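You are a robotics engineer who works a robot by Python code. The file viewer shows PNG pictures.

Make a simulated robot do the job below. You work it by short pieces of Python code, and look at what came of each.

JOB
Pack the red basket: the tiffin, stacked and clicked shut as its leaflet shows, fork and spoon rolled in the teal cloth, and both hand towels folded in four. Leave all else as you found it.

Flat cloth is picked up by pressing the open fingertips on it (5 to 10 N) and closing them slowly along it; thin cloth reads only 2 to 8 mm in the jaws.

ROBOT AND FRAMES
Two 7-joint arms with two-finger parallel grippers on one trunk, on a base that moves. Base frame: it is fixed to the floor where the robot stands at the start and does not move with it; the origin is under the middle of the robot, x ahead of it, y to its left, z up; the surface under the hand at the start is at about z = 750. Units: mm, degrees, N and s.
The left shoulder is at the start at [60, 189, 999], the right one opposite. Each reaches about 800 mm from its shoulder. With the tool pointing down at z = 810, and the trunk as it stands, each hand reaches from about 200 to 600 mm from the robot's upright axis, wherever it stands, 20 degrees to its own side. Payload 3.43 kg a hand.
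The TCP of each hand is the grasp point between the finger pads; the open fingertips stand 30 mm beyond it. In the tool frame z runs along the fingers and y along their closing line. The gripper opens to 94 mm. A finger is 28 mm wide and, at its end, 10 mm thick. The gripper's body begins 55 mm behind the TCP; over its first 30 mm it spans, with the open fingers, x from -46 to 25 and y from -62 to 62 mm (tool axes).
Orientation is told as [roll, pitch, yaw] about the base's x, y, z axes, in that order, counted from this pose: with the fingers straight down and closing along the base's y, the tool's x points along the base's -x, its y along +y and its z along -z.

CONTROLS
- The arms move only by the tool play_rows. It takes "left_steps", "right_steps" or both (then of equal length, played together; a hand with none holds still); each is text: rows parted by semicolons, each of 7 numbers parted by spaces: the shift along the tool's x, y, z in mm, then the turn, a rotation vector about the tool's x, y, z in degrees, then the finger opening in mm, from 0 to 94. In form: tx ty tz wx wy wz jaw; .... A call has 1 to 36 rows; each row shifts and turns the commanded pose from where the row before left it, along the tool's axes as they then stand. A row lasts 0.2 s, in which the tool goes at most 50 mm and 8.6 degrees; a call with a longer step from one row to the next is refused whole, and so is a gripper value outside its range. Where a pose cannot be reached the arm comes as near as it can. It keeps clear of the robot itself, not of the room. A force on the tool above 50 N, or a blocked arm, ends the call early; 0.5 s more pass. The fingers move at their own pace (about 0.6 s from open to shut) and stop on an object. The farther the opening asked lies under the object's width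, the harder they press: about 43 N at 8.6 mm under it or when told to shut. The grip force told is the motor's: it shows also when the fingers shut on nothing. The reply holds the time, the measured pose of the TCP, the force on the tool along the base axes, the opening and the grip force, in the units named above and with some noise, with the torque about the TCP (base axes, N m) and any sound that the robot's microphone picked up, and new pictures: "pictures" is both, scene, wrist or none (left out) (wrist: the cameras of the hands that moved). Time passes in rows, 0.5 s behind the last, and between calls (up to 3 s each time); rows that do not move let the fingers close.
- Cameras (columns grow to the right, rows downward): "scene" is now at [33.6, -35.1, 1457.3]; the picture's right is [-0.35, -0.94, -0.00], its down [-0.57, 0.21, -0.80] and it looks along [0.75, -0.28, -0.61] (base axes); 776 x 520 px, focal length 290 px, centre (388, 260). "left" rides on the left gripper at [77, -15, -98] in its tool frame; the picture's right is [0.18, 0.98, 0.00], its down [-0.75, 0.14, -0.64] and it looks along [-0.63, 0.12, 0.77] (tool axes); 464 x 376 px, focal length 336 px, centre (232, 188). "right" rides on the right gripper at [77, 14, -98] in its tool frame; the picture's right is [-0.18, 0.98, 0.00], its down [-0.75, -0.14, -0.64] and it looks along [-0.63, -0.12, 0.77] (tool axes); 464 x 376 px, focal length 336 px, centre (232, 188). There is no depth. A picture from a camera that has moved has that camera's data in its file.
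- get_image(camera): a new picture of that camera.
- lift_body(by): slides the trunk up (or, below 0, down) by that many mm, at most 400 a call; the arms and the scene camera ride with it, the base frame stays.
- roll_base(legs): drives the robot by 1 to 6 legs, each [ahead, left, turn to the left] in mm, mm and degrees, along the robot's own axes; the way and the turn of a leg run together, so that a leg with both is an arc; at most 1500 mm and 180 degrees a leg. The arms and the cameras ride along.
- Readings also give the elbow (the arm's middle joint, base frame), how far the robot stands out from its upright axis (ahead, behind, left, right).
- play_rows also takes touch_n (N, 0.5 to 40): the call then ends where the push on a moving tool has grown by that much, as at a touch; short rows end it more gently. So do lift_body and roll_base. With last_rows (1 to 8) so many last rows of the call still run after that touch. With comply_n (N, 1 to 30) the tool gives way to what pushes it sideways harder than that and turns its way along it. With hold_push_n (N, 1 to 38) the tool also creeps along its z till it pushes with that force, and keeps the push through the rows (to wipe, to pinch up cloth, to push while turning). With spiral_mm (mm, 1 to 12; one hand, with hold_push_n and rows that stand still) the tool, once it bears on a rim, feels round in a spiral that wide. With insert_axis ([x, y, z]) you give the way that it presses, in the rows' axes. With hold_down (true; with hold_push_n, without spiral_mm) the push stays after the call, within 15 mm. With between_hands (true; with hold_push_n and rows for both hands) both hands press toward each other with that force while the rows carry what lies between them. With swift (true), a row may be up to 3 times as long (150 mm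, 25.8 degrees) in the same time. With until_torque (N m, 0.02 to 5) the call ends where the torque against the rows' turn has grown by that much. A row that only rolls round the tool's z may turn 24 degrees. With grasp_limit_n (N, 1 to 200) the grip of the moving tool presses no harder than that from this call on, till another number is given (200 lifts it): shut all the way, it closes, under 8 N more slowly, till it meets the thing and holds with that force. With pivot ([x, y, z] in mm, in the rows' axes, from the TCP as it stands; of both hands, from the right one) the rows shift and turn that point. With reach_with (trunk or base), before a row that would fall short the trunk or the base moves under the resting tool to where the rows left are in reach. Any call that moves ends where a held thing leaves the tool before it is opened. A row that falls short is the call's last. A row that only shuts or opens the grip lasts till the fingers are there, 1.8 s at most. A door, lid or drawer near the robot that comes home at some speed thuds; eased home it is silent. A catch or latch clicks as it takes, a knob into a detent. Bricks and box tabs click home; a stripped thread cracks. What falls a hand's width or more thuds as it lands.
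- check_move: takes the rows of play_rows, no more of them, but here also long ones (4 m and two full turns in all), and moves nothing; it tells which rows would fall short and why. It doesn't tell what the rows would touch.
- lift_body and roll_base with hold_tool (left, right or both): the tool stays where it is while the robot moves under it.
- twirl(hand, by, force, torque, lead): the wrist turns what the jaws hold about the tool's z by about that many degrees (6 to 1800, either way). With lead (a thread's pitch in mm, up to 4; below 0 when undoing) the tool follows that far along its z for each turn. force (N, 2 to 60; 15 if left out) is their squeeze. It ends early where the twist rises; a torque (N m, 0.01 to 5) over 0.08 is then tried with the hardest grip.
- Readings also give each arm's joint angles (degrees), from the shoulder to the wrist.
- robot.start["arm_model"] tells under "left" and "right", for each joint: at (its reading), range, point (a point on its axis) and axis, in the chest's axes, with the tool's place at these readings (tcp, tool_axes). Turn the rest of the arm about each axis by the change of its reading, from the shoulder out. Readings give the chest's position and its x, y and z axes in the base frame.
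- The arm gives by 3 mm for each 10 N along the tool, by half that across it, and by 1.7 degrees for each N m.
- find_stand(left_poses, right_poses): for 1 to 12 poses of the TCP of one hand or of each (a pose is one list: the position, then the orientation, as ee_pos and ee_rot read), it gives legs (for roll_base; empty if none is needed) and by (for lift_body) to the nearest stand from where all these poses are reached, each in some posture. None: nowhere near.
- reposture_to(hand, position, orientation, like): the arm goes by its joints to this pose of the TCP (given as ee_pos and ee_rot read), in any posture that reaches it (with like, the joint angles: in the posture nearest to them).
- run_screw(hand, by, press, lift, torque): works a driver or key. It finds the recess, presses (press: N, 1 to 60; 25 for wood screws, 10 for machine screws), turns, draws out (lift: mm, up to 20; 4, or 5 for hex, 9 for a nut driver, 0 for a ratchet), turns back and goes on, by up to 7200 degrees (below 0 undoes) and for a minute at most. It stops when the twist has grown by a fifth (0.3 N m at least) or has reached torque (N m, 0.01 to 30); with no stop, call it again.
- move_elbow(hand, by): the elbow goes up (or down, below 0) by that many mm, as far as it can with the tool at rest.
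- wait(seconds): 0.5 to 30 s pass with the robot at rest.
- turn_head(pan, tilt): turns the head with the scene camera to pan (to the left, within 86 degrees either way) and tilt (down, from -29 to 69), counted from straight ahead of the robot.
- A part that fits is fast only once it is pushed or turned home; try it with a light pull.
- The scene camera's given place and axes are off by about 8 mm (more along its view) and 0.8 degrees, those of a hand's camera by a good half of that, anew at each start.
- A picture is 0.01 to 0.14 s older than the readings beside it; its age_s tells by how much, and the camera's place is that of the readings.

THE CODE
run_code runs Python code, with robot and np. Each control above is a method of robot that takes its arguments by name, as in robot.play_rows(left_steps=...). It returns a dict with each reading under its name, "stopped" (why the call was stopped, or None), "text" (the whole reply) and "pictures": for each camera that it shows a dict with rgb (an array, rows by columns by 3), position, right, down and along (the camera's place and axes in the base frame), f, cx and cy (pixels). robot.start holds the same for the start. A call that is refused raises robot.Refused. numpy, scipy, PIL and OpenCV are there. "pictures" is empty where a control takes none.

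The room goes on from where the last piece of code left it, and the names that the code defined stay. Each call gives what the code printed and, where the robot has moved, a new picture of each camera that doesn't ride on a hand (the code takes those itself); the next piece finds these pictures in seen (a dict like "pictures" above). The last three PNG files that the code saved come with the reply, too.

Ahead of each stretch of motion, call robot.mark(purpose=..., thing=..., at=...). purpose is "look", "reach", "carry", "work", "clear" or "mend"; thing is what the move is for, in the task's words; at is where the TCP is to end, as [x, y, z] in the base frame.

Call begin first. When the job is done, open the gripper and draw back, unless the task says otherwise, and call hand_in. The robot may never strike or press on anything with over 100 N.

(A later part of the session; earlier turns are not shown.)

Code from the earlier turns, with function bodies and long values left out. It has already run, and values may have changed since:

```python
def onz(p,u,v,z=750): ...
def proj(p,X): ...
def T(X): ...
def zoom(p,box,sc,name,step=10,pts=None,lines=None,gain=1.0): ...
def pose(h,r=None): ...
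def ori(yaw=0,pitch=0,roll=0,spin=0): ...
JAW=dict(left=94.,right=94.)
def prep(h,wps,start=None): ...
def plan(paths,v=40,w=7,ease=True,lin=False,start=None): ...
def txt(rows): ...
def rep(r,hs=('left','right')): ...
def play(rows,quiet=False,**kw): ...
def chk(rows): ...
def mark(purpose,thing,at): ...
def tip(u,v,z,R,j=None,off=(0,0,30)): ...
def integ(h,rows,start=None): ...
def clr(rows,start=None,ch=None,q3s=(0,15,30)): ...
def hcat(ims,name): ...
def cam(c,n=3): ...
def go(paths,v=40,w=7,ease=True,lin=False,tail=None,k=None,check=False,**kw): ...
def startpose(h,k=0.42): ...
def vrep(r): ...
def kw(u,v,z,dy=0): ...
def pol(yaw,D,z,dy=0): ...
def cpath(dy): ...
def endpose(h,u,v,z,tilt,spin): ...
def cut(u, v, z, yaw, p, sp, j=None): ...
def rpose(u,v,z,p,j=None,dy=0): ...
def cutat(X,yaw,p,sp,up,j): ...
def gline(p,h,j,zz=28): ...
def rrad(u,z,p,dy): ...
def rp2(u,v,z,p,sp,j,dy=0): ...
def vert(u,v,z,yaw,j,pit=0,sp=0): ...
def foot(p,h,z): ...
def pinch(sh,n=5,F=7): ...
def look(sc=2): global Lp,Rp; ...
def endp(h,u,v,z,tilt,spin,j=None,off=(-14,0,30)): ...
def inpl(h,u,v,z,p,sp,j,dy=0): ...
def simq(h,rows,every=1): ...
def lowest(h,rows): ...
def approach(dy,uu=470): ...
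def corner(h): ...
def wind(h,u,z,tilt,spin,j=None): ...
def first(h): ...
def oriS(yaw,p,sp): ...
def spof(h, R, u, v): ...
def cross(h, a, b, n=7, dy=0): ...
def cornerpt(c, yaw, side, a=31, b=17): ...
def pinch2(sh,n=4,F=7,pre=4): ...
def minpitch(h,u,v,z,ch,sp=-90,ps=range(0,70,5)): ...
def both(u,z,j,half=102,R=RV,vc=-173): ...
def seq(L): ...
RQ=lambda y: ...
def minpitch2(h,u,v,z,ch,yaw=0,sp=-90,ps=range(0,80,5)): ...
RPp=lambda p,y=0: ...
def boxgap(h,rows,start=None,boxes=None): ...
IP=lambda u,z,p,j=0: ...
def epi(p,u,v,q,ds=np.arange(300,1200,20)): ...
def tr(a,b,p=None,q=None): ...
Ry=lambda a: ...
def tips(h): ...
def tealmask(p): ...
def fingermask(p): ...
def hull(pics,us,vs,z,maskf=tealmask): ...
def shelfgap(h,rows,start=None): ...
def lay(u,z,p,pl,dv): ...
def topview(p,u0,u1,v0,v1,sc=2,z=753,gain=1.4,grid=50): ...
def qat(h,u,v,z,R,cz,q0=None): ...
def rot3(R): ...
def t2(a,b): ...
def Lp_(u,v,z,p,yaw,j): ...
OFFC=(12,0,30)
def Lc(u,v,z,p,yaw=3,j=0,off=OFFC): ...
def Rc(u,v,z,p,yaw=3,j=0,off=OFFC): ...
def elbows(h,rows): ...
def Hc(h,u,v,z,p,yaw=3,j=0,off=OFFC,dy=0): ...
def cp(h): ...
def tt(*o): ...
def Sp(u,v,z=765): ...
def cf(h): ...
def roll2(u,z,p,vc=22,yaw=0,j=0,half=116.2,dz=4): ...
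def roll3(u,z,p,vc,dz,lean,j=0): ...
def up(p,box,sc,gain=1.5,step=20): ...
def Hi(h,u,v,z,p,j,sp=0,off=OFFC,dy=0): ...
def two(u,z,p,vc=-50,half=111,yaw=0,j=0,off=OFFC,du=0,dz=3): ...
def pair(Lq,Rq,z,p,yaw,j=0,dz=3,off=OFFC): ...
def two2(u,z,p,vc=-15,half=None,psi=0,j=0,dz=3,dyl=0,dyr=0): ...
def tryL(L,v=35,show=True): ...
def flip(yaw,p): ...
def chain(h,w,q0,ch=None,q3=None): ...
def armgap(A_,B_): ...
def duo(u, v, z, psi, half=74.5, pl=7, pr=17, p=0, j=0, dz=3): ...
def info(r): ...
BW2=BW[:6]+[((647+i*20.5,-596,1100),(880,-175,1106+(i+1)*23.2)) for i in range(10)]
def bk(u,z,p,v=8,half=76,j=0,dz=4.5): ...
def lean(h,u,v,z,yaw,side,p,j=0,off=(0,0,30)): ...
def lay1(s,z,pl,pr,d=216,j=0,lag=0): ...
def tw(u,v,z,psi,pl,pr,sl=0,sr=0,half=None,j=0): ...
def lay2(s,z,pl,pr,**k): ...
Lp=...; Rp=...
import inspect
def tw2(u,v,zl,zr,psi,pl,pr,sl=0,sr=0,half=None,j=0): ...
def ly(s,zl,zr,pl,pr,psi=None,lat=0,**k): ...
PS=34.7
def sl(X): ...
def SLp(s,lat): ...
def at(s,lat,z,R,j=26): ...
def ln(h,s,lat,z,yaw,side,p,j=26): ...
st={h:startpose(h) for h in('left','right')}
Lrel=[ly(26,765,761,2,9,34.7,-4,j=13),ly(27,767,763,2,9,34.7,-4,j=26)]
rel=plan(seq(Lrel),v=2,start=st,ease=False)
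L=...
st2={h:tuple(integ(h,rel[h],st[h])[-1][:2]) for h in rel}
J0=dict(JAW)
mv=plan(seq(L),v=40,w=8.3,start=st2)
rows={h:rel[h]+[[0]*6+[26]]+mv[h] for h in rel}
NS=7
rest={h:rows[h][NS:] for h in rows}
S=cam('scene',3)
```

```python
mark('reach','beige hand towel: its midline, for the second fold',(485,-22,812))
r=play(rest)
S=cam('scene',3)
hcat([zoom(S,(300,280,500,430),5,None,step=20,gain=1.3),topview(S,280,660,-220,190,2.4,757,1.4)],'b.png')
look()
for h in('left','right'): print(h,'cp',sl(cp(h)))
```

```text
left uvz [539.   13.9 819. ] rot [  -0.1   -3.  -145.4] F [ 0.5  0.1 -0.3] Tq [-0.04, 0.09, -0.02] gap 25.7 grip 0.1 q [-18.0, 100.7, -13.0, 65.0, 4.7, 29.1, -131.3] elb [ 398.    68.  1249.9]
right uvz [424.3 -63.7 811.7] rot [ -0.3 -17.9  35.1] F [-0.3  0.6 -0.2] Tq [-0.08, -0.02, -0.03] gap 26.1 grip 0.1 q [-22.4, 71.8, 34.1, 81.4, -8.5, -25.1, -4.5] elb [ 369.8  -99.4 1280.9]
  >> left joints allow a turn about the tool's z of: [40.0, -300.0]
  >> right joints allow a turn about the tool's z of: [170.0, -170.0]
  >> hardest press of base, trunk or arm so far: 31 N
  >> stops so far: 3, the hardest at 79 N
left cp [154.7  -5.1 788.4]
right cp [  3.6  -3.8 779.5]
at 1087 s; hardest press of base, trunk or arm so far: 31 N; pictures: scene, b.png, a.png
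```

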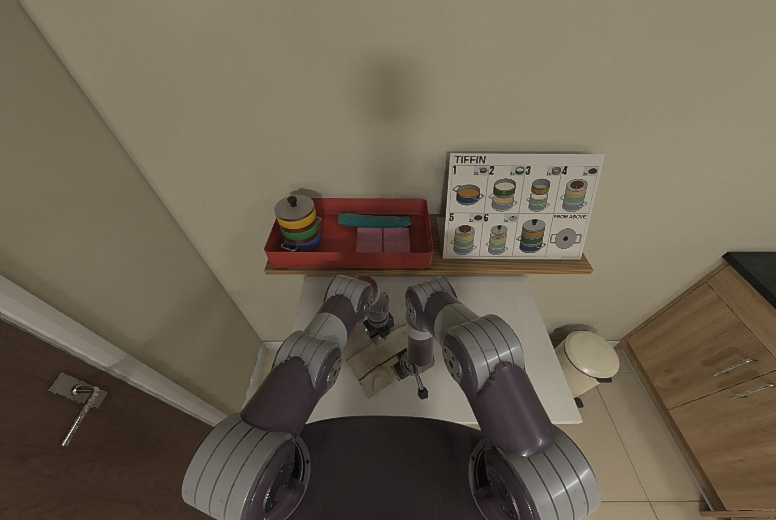

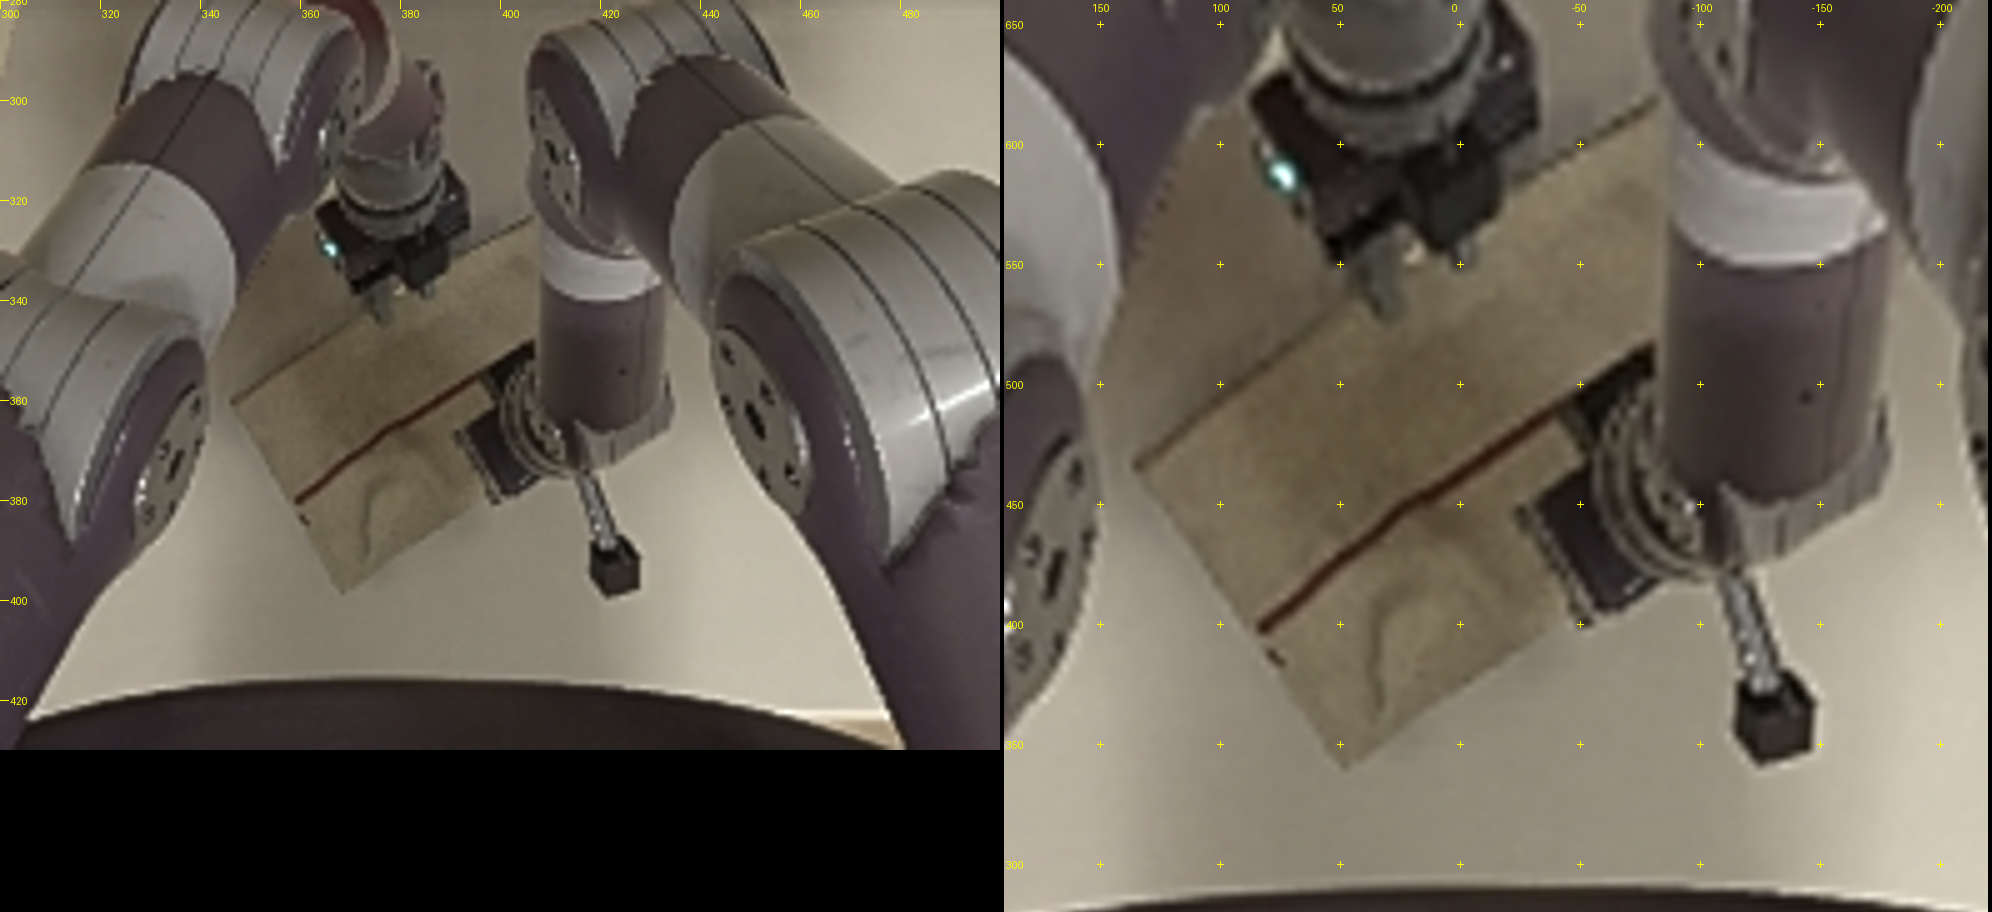

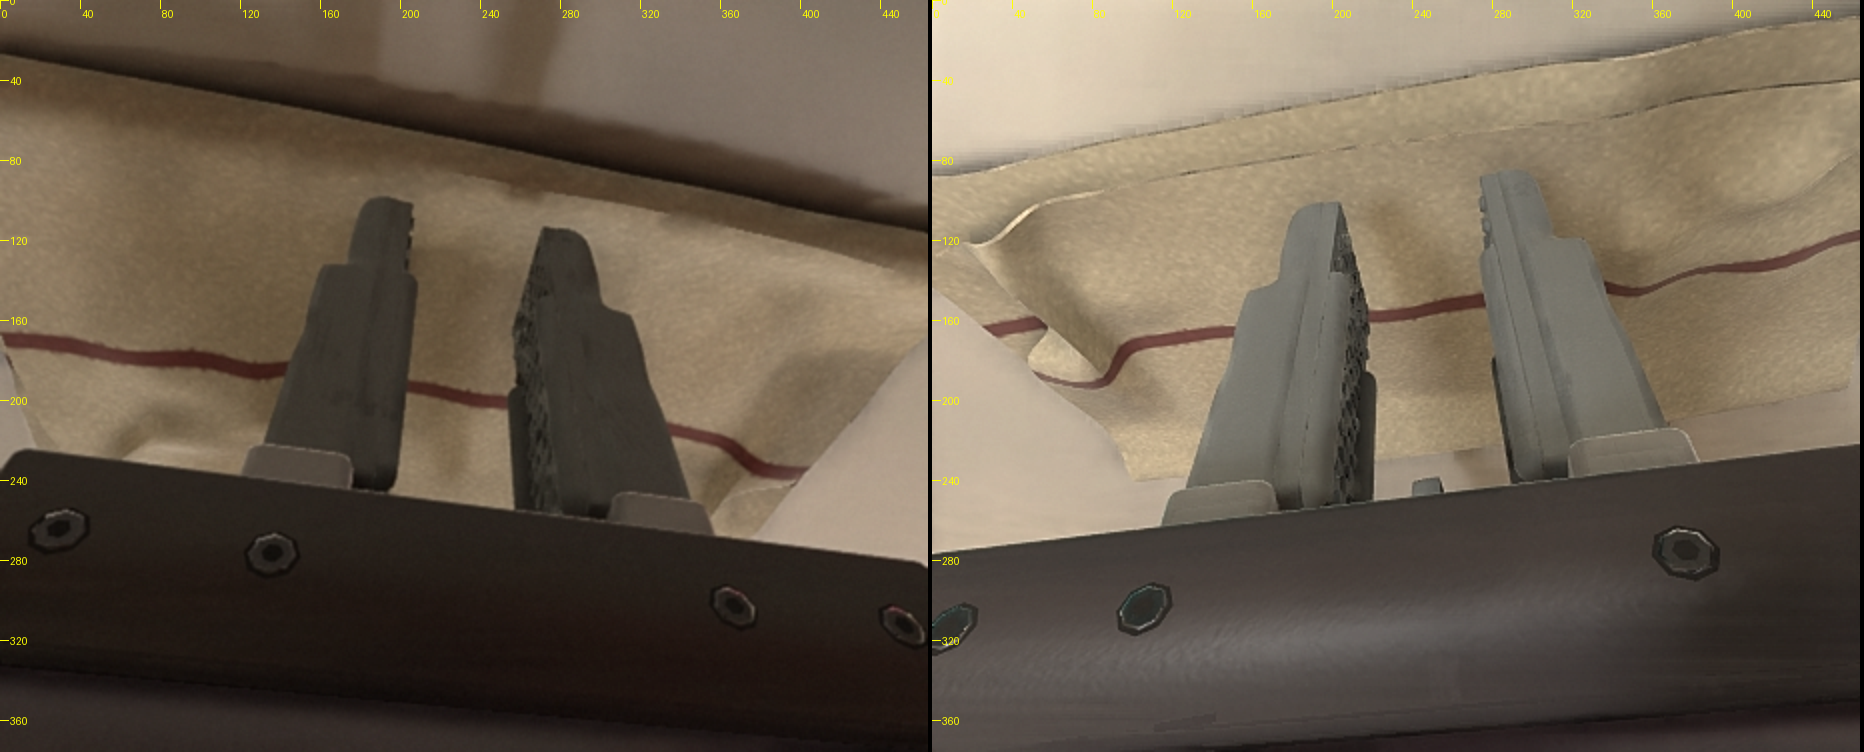

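```python
for n,p,z in [('L fold',(0,27),761),('L fold',(120,46),761),('L fold',(240,69),761),('L fold',(360,94),761),('L fold',(464,116),761),('L stripe',(240,200),760),('L side r',(2,170),759),('L side r',(18,222),759),('L side l',(464,168),759),('L side l',(404,236),759),('L side l',(378,266),759)]:
    print(n,z,sl(T(onz(Lp,*p,z))))
for n,p,z in [('R hem',(100,68),754),('R hem',(235,44),754),('R hem',(360,26),754),('R top',(130,87),756),('R top',(235,70),756),('R top',(340,58),756),('R side r',(0,143),754),('R side r',(26,166),754),('R side r',(99,239),756),('R side l',(458,193),756),('R fold',(250,226),758),('R stripe',(250,155),756)]:
    print(n,z,sl(T(onz(Rp,*p,z))))
print([sl((a,b,757)) for a,b in[(340,48),(465,136),(495,-176),(624,-92)]])
```

```text
L fold 761 [157.9 102.2 761. ]
L fold 761 [159.7  51.2 761. ]
L fold 761 [159.6  -3.4 761. ]
L fold 761 [158.6 -63.3 761. ]
L fold 761 [ 157.5 -120.1  761. ]
L stripe 760 [ 74.3 -20.9 760. ]
L side r 759 [ 69.3 125.4 759. ]
L side r 759 [ 20.3 127.5 759. ]
L side l 759 [ 125.7 -144.   759. ]
L side l 759 [  61.5 -142.8  759. ]
L side l 759 [  23.2 -142.5  759. ]
R hem 754 [ -2.1 -62.3 754. ]
R hem 754 [ -1.7  -2.6 754. ]
R hem 754 [  0.5  48.3 754. ]
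R top 756 [  8.8 -53.2 756. ]
R top 756 [  9.6  -4.6 756. ]
R top 756 [ 12.9  41.2 756. ]
R side r 754 [  32.  -138.9  754. ]
R side r 754 [  54.  -139.7  754. ]
R side r 756 [ 160. -149.  756.]
R side l 756 [155.7 142.8 756. ]
R fold 758 [165.7 -17.5 758. ]
R stripe 756 [ 72.2  -5.7 756. ]
[array([  0. , 136.2, 757. ]), array([152.9, 137.4, 757. ]), array([  -0. , -136.2,  757. ]), array([ 153.8, -140.6,  757. ])]
at 1087 s; hardest press of base, trunk or arm so far: 31 N; pictures: none, as the robot has not moved
```

```python
ims=[]
for h,p in(('left',Lp),('right',Rp)):
    P,R=pose(h);pts=[]
    for x in(14,12,0,-14):
        for y in(-13,13): pts.append(proj(p,P+R@np.array([x,y,30.])))
    print(h,np.round(pts).tolist())
    ims.append(zoom(p,(150,20,330,180),5,None,step=20,pts=pts,gain=1.5))
hcat(ims,'a.png')
```

```text
left [[211.0, 99.0], [273.0, 110.0], [211.0, 104.0], [272.0, 114.0], [207.0, 129.0], [265.0, 139.0], [202.0, 155.0], [257.0, 164.0]]
right [[204.0, 98.0], [271.0, 86.0], [205.0, 102.0], [271.0, 91.0], [212.0, 129.0], [274.0, 119.0], [219.0, 156.0], [278.0, 147.0]]
at 1087 s; hardest press of base, trunk or arm so far: 31 N; pictures: a.png
```

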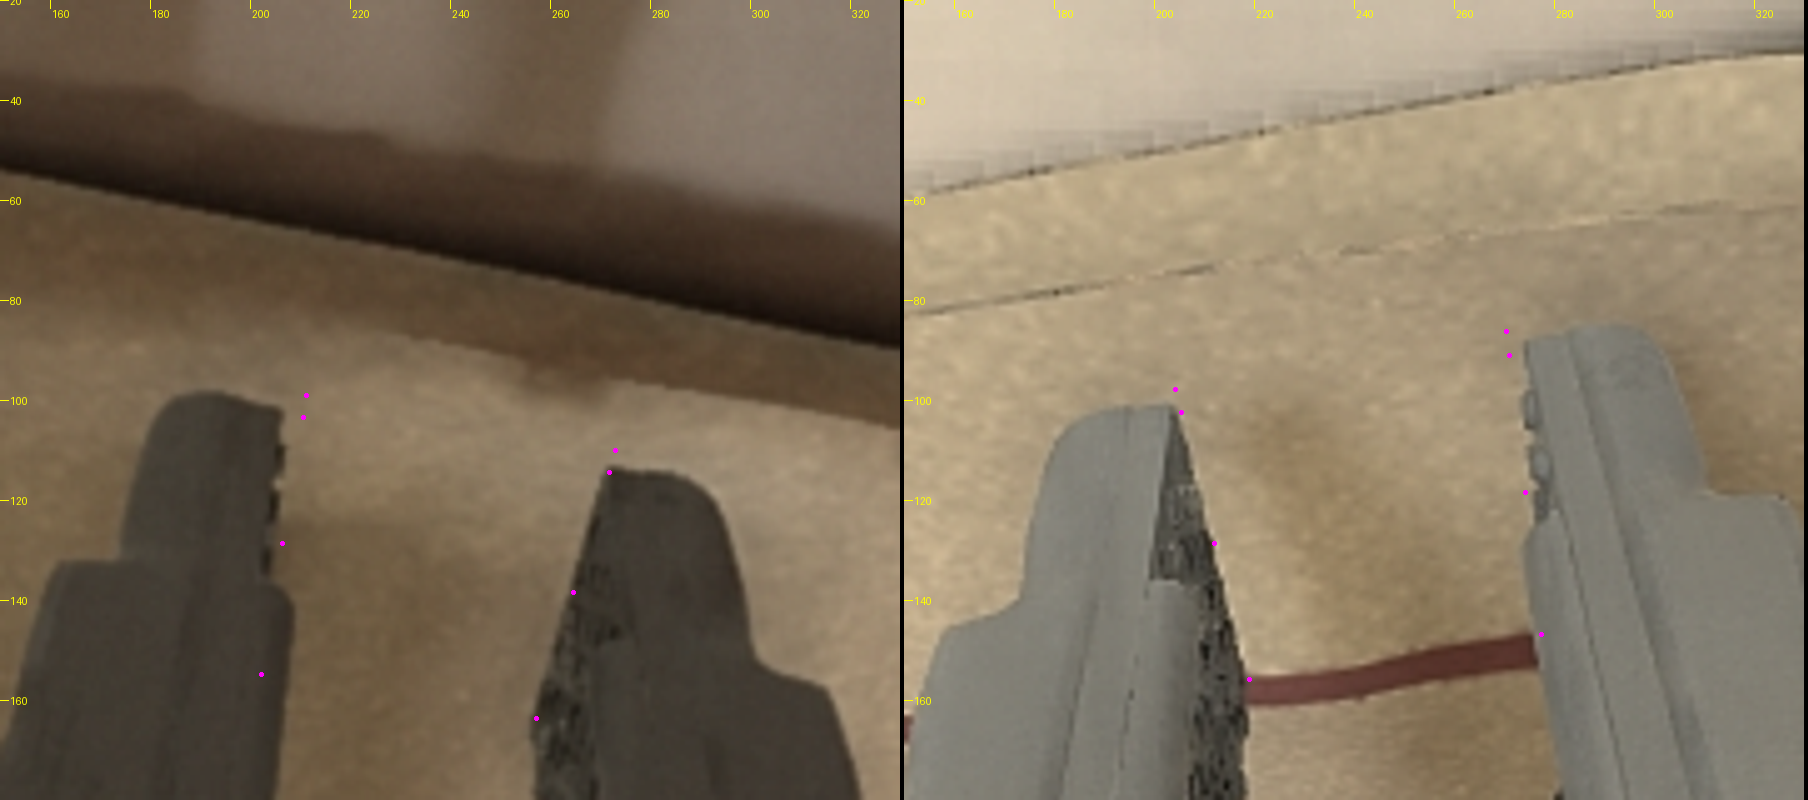

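```python
mark('reach','beige hand towel: its midline, for the second fold',(485,-22,790))
r=go({'left':[at(154.5,-8,763,ori(PS-180,4))],'right':[at(3.5,-2.5,757,ori(PS,20))]},v=14,k=True,check=True)
look()
for h in('left','right'): print(h,'cp',sl(cp(h)))
```

```text
left clear min 26 at row 0 of 3, end 35; wrist dist max 567
right clear min 144 at row 0 of 3, end 146; wrist dist max 433
left uvz [540.6  11.4 793.4] rot [   0.    -3.8 -145.3] F [ 0.2 -0.2 -0.2] Tq [-0.0, 0.05, -0.01] gap 25.7 grip 0.1 q [-18.0, 107.4, -13.6, 55.7, 5.5, 32.7, -131.9] elb [ 390.2   71.2 1214.8]
right uvz [422.6 -63.6 789.8] rot [  0.  -20.   34.4] F [0.  0.7 0.2] Tq [-0.09, 0.01, -0.03] gap 26.1 grip 0.0 q [-22.2, 76.4, 34.2, 77.5, -8.9, -28.1, -3.8] elb [ 366.4 -101.8 1255.9]
  >> left joints allow a turn about the tool's z of: [40.0, -300.0]
  >> right joints allow a turn about the tool's z of: [170.0, -170.0]
  >> hardest press of base, trunk or arm so far: 31 N
  >> stops so far: 3, the hardest at 79 N
left cp [154.1  -8.1 762.7]
right cp [  3.4  -2.6 757.5]
at 1088 s; hardest press of base, trunk or arm so far: 31 N; pictures: scene, a.png
```

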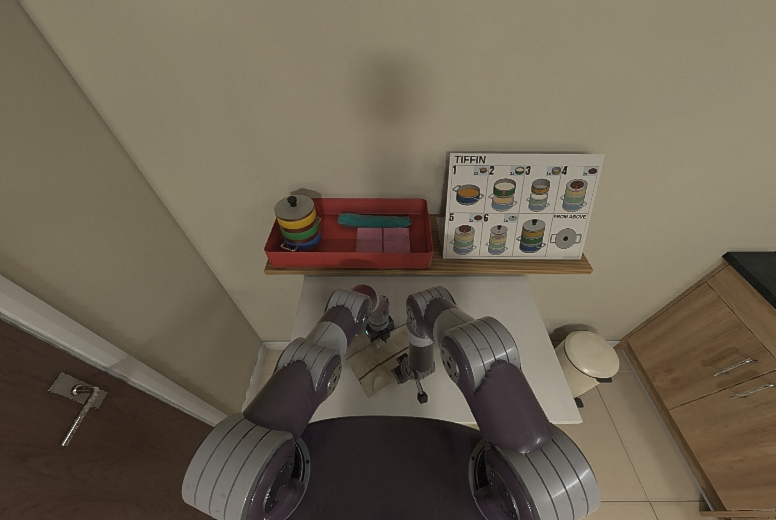

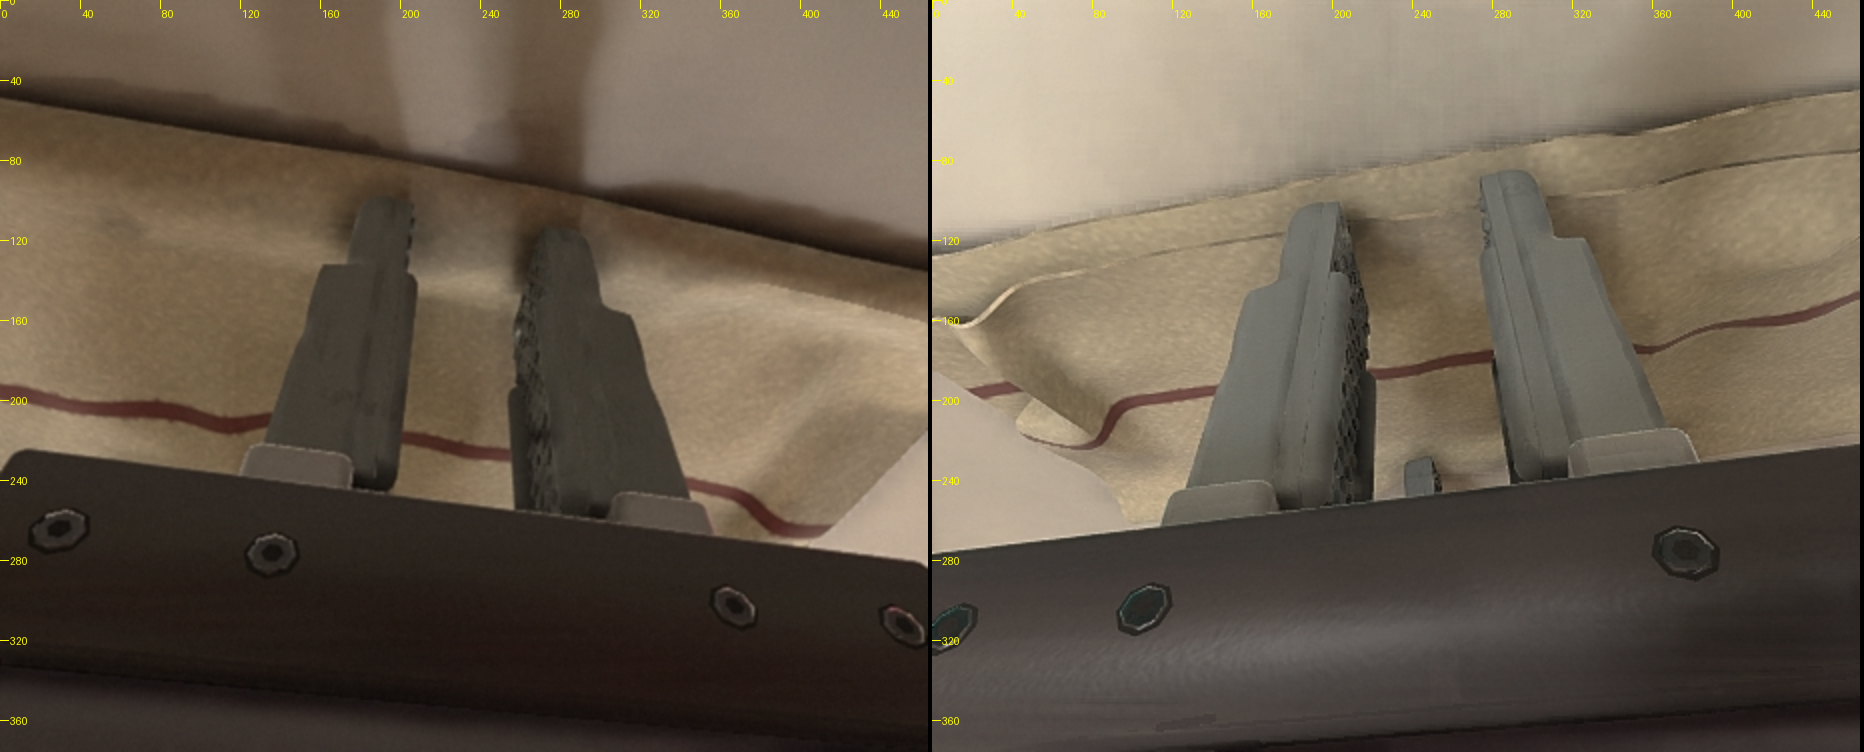

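```python
mark('work','beige hand towel: pinch its midline',(485,-22,786))
r=pinch2({'left':(0,0),'right':(0,0)},n=3,pre=5,F=8)
rep(r,['left','right'])
look()
for h in('left','right'): print(h,'cp',sl(cp(h)))
```

```text
left uvz [541.3  11.  787.3] rot [   0.3   -3.6 -145.3] F [0.2 0.7 8.3] Tq [0.04, 0.05, -0.03] gap 1.7 grip 43.3 q [-18.0, 109.2, -13.5, 52.6, 5.5, 33.6, -131.8] elb [ 387.5   72.  1204.9]
right uvz [426.3 -61.4 785.4] rot [  0.4 -20.3  34.2] F [0.1 1.1 9.6] Tq [-0.06, -0.01, -0.03] gap 5.0 grip 9.5 q [-21.9, 77.9, 33.4, 75.8, -10.3, -27.3, -2.5] elb [ 366.9 -102.8 1251. ]
  >> left_mean force: [-0.05, -0.16, 7.44]
  >> right_mean force: [-0.02, 0.49, 7.76]
  >> left joints allow a turn about the tool's z of: [40.0, -300.0]
  >> right joints allow a turn about the tool's z of: [170.0, -170.0]
  >> hardest press of base, trunk or arm so far: 31 N
  >> stops so far: 3, the hardest at 79 N
left cp [154.5  -8.9 756.6]
right cp [  7.9  -2.6 753.1]
at 1096 s; hardest press of base, trunk or arm so far: 31 N; pictures: scene, a.png
```

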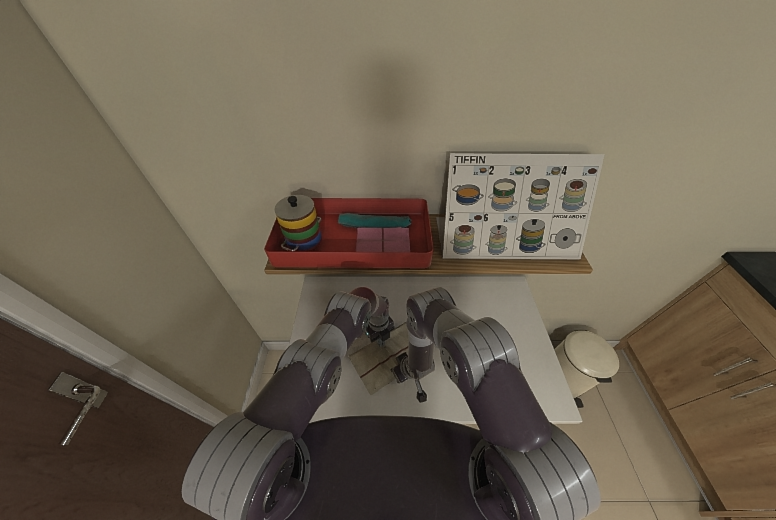

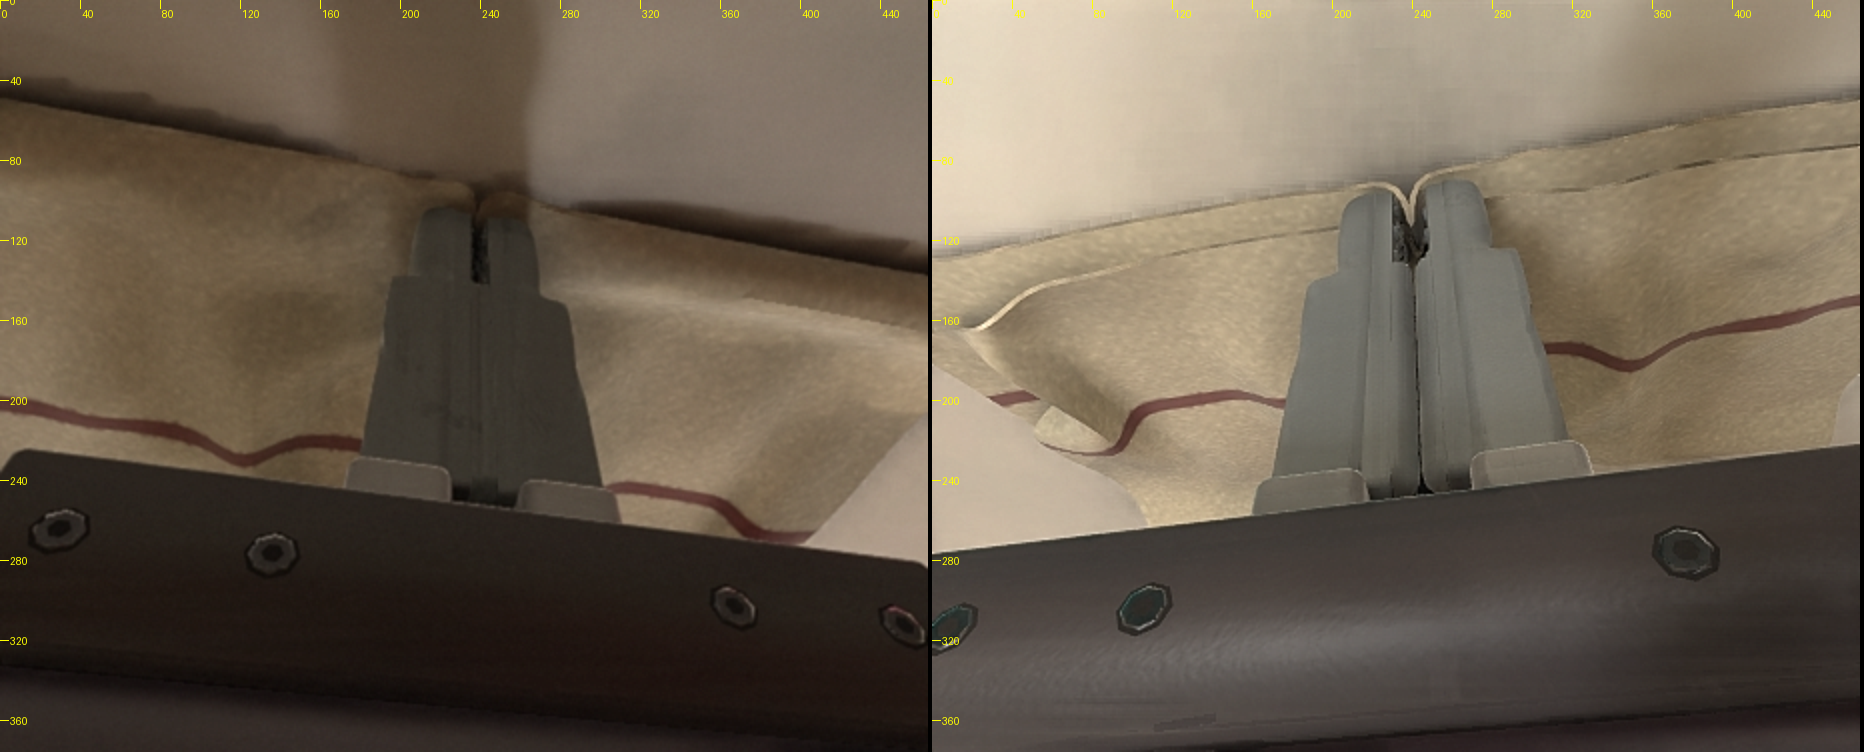

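```python
r=play({'right':[[0]*7]},grasp_limit_n=35)
look()
for h in('left','right'): print(h,'cp',sl(cp(h)))
```

```text
right uvz [426.2 -61.4 785.5] rot [  0.  -20.3  34.4] F [0.5 1.  6.7] Tq [-0.05, -0.04, -0.04] gap 3.0 grip 39.0 q [-22.2, 77.8, 33.6, 75.8, -9.2, -27.4, -3.4] elb [ 366.3 -101.8 1251.1]
  >> left_mean force: [-0.21, 0.92, 9.77]
  >> right_mean force: [0.75, 0.92, 7.56]
  >> right joints allow a turn about the tool's z of: [170.0, -170.0]
  >> hardest press of base, trunk or arm so far: 31 N
  >> stops so far: 3, the hardest at 79 N
left cp [154.6  -8.9 756.6]
right cp [  7.8  -2.8 753.2]
at 1097 s; hardest press of base, trunk or arm so far: 31 N; pictures: scene, a.png
```

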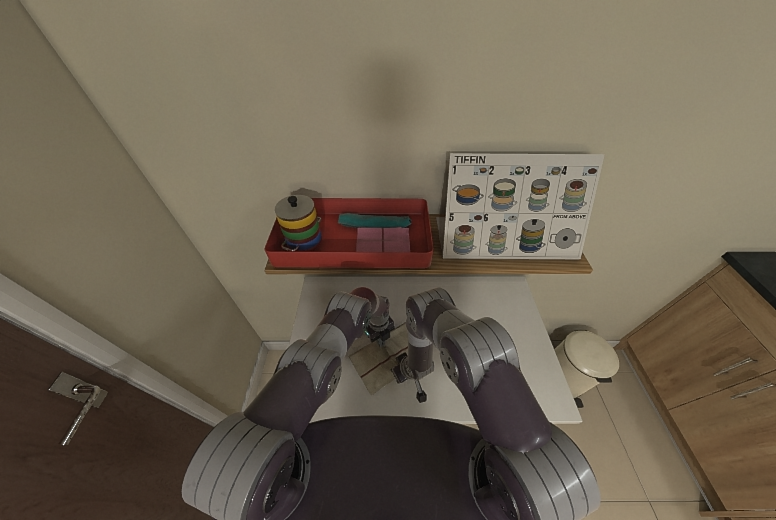

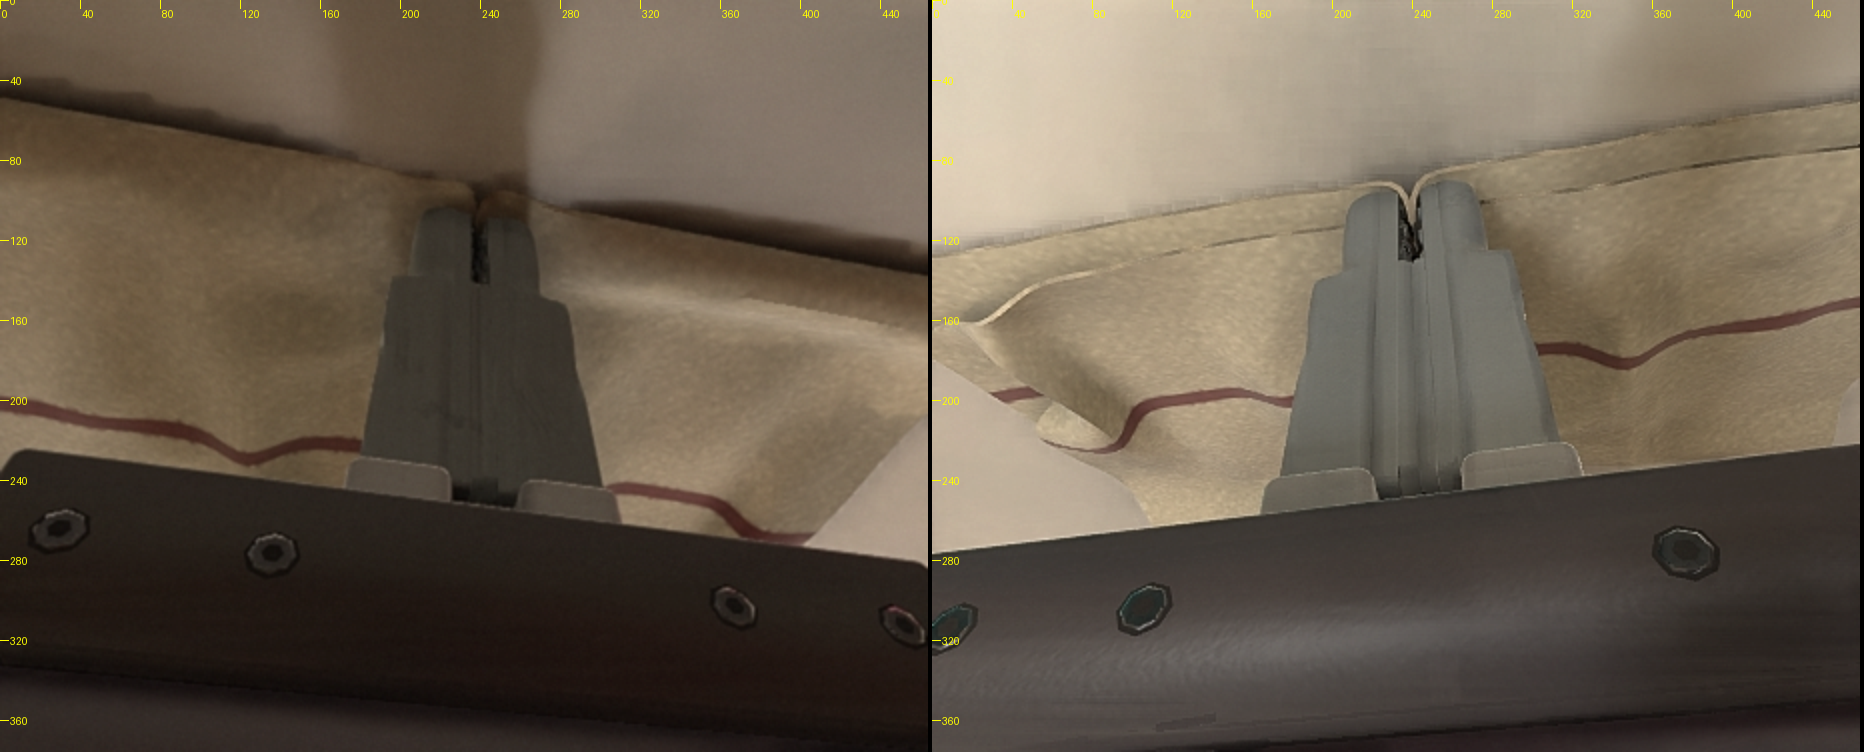

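```python
st={h:startpose(h) for h in('left','right')}
c0=SLp(78,-5.8);c1=SLp(66,-5.8)
L=[duo(c0[0],c0[1],770,33,73,4,20),duo(c1[0],c1[1],805,35,72.5,3,18)]
rows=tryL(L,v=18);clr(rows,start=st)
cm=robot.check_move(**{h+'_steps':txt(x[:36]) for h,x in rows.items()})
if 'every row' in cm['text']:
    mark('work','beige hand towel: second fold, lifting by its midline',(475,-31,835))
    r=play(rows)
    S=cam('scene',3)
    hcat([zoom(S,(300,280,500,430),5,None,step=20,gain=1.3),topview(S,280,660,-220,190,2.4,757,1.4)],'b.png')
    look()
```

```text
5 every row is in reach
left [[6, 33, -132], [6, 32, -134], [6, 30, -132], [6, 27, -131], [5, 26, -130]] [-20, 95, -11, 72, 5, 26, -130]
right [[-9, -28, -3], [-8, -28, -3], [-9, -27, -4], [-9, -27, -4], [-10, -27, -5]] [-21, 66, 36, 87, -10, -27, -5]
left clear min 26 at row 3 of 5, end 27; wrist dist max 570
right clear min 146 at row 2 of 5, end 148; wrist dist max 436
left uvz [525.3   5.  839.9] rot [  -0.4   -3.3 -145.3] F [-0.1 -0.3 -0.5] Tq [-0.03, 0.06, -0.05] gap 1.7 grip 43.1 q [-19.6, 94.2, -10.3, 71.8, 5.5, 26.5, -130.5] elb [ 399.8   59.  1278. ]
right uvz [415.2 -73.1 836.9] rot [  0.1 -17.7  35.1] F [ 0.2  0.8 -0.3] Tq [-0.06, -0.04, -0.05] gap 2.6 grip 39.1 q [-21.1, 65.6, 36.5, 87.0, -9.6, -26.7, -4.9] elb [ 370.6 -106.4 1305.8]
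  >> left joints allow a turn about the tool's z of: [40.0, -300.0]
  >> right joints allow a turn about the tool's z of: [170.0, -170.0]
  >> hardest press of base, trunk or arm so far: 31 N
  >> stops so far: 3, the hardest at 79 N
at 1100 s; hardest press of base, trunk or arm so far: 31 N; pictures: scene, b.png, a.png
```

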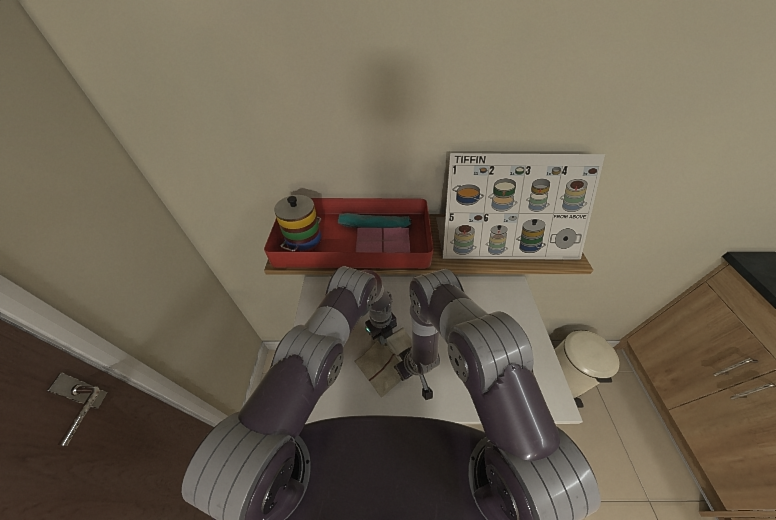

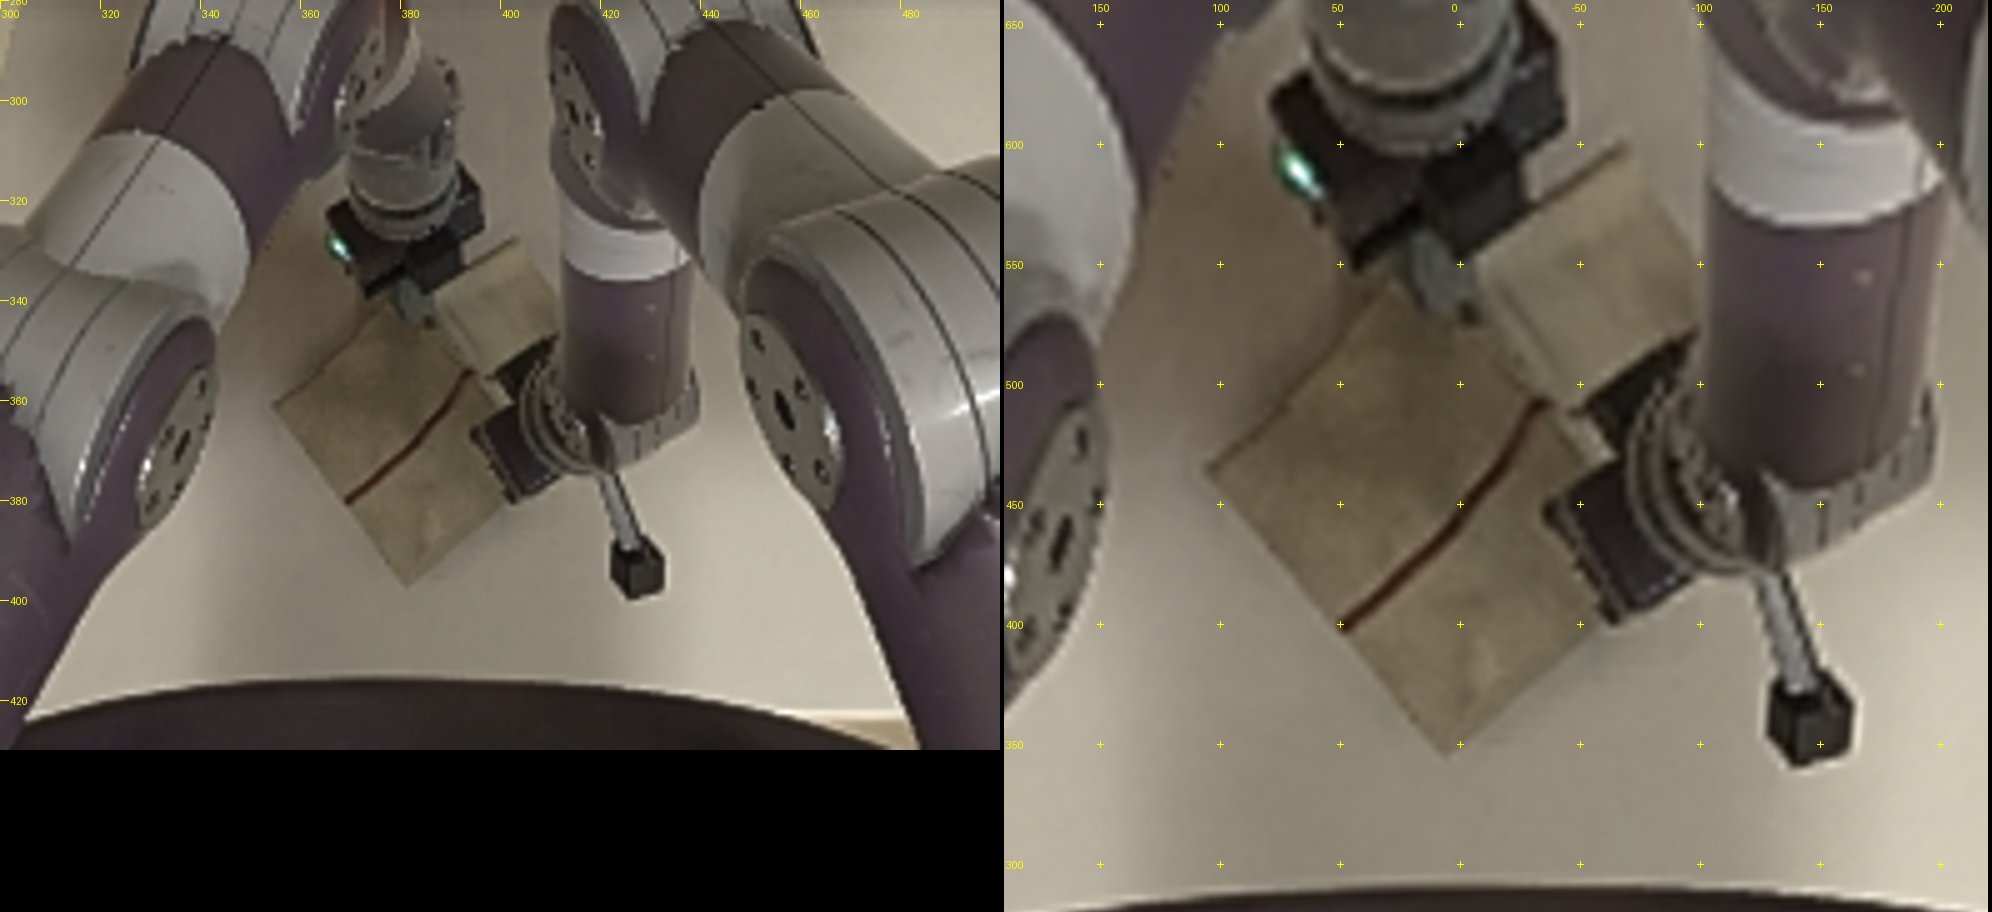

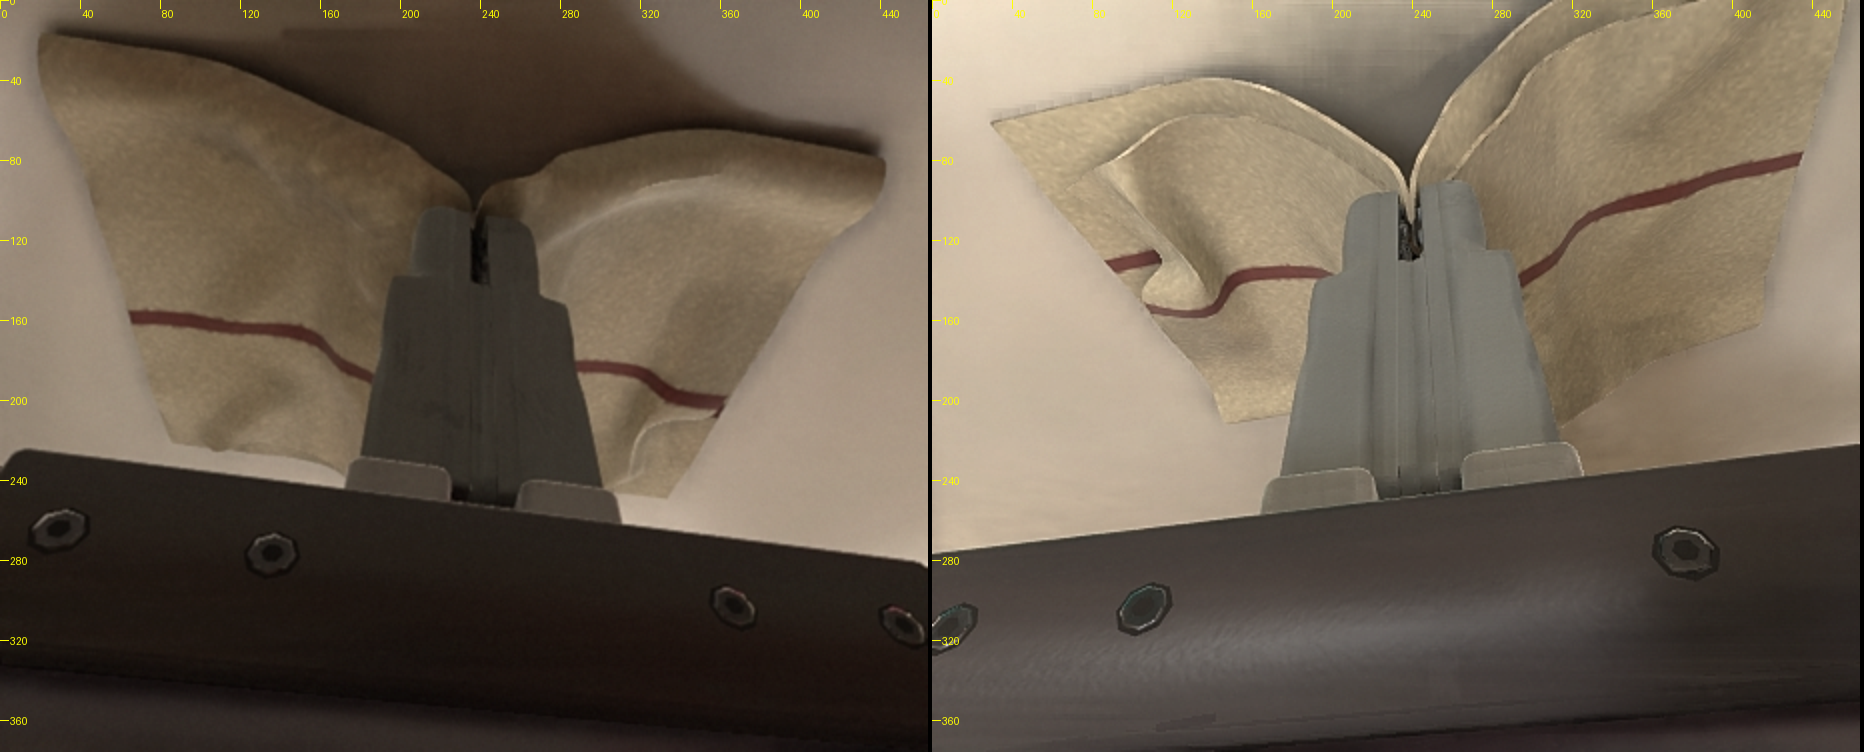

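```python
H=69.
def bk2(u,z,p,v=8,half=None,j=0,dz=4.5,o=1.5): return duo(u,v,z,90,half or H,o,o,p=p,j=j,dz=dz)
st={h:startpose(h) for h in('left','right')}
L=[duo(464,-34,878,38,71,3,12),duo(452,-26,965,54,69.5,2,4,p=6),bk2(450,1080,6),bk2(490,1195,12),bk2(545,1243,14)]
rows=tryL(L,v=40);clr(rows,start=st)
for h in rows: print(h,boxgap(h,rows[h],boxes=BW2) if False else '')
print(BW2)
```

```text
16 right hand would fall short: row 8, 10, 11, 12, 13, 14, 15, 16 (row 8: the arm can't take that pose from this posture; short by 18.0 mm and 6.0 degrees; another posture of the arm reaches the last pose; with reach_with the robot looks for a place from which the rows are in reach)
left [[6, 26, -130], [6, 24, -128], [7, 20, -125], [9, 15, -121], [10, 10, -117], [10, 10, -110], [10, 10, -104], [9, 10, -98], [8, 12, -91], [6, 14, -83], [4, 18, -78], [3, 23, -78], [2, 29, -78], [2, 35, -78], [2, 41, -79], [2, 44, -79]] [-12, 32, -21, 110, 2, 44, -79]
right [[-10, -24, -5], [-11, -19, -5], [-13, -14, -7], [-16, -10, -10], [-21, -6, -11], [-32, -4, -6], [-64, -2, 19], [-154, -4, 104], [-164, -9, 107, 2.8], [-164, -14, 100, 7.4], [-164, -18, 96, 10.9], [-164, -22, 96, 14.2], [-164, -28, 95, 17.6], [-164, -32, 94, 20.6], [-164, -38, 93, 23.9], [-164, -41, 93, 25.3]] [-15, 30, -12, 106, -164, -41, 93]
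left clear min 22 at row 0 of 16, end 137; wrist dist max 521
right clear min 117 at row 10 of 16, end 133; wrist dist max 446
left 
right 
[((594, -625, 1080), (880, 356, 1106)), ((606, -142, 1100), (612, 344, 1173)), ((852, -142, 1100), (858, 344, 1173)), ((606, -139, 1100), (858, -133, 1173)), ((680, 199, 1100), (745, 330, 1270)), ((655, 208, 1100), (780, 330, 1270)), ((647.0, -596, 1100), (880, -175, 1129.2)), ((667.5, -596, 1100), (880, -175, 1152.4)), ((688.0, -596, 1100), (880, -175, 1175.6)), ((708.5, -596, 1100), (880, -175, 1198.8)), ((729.0, -596, 1100), (880, -175, 1222.0)), ((749.5, -596, 1100), (880, -175, 1245.2)), ((770.0, -596, 1100), (880, -175, 1268.4)), ((790.5, -596, 1100), (880, -175, 1291.6)), ((811.0, -596, 1100), (880, -175, 1314.8)), ((831.5, -596, 1100), (880, -175, 1338.0))]
at 1100 s; hardest press of base, trunk or arm so far: 31 N; pictures: scene
```

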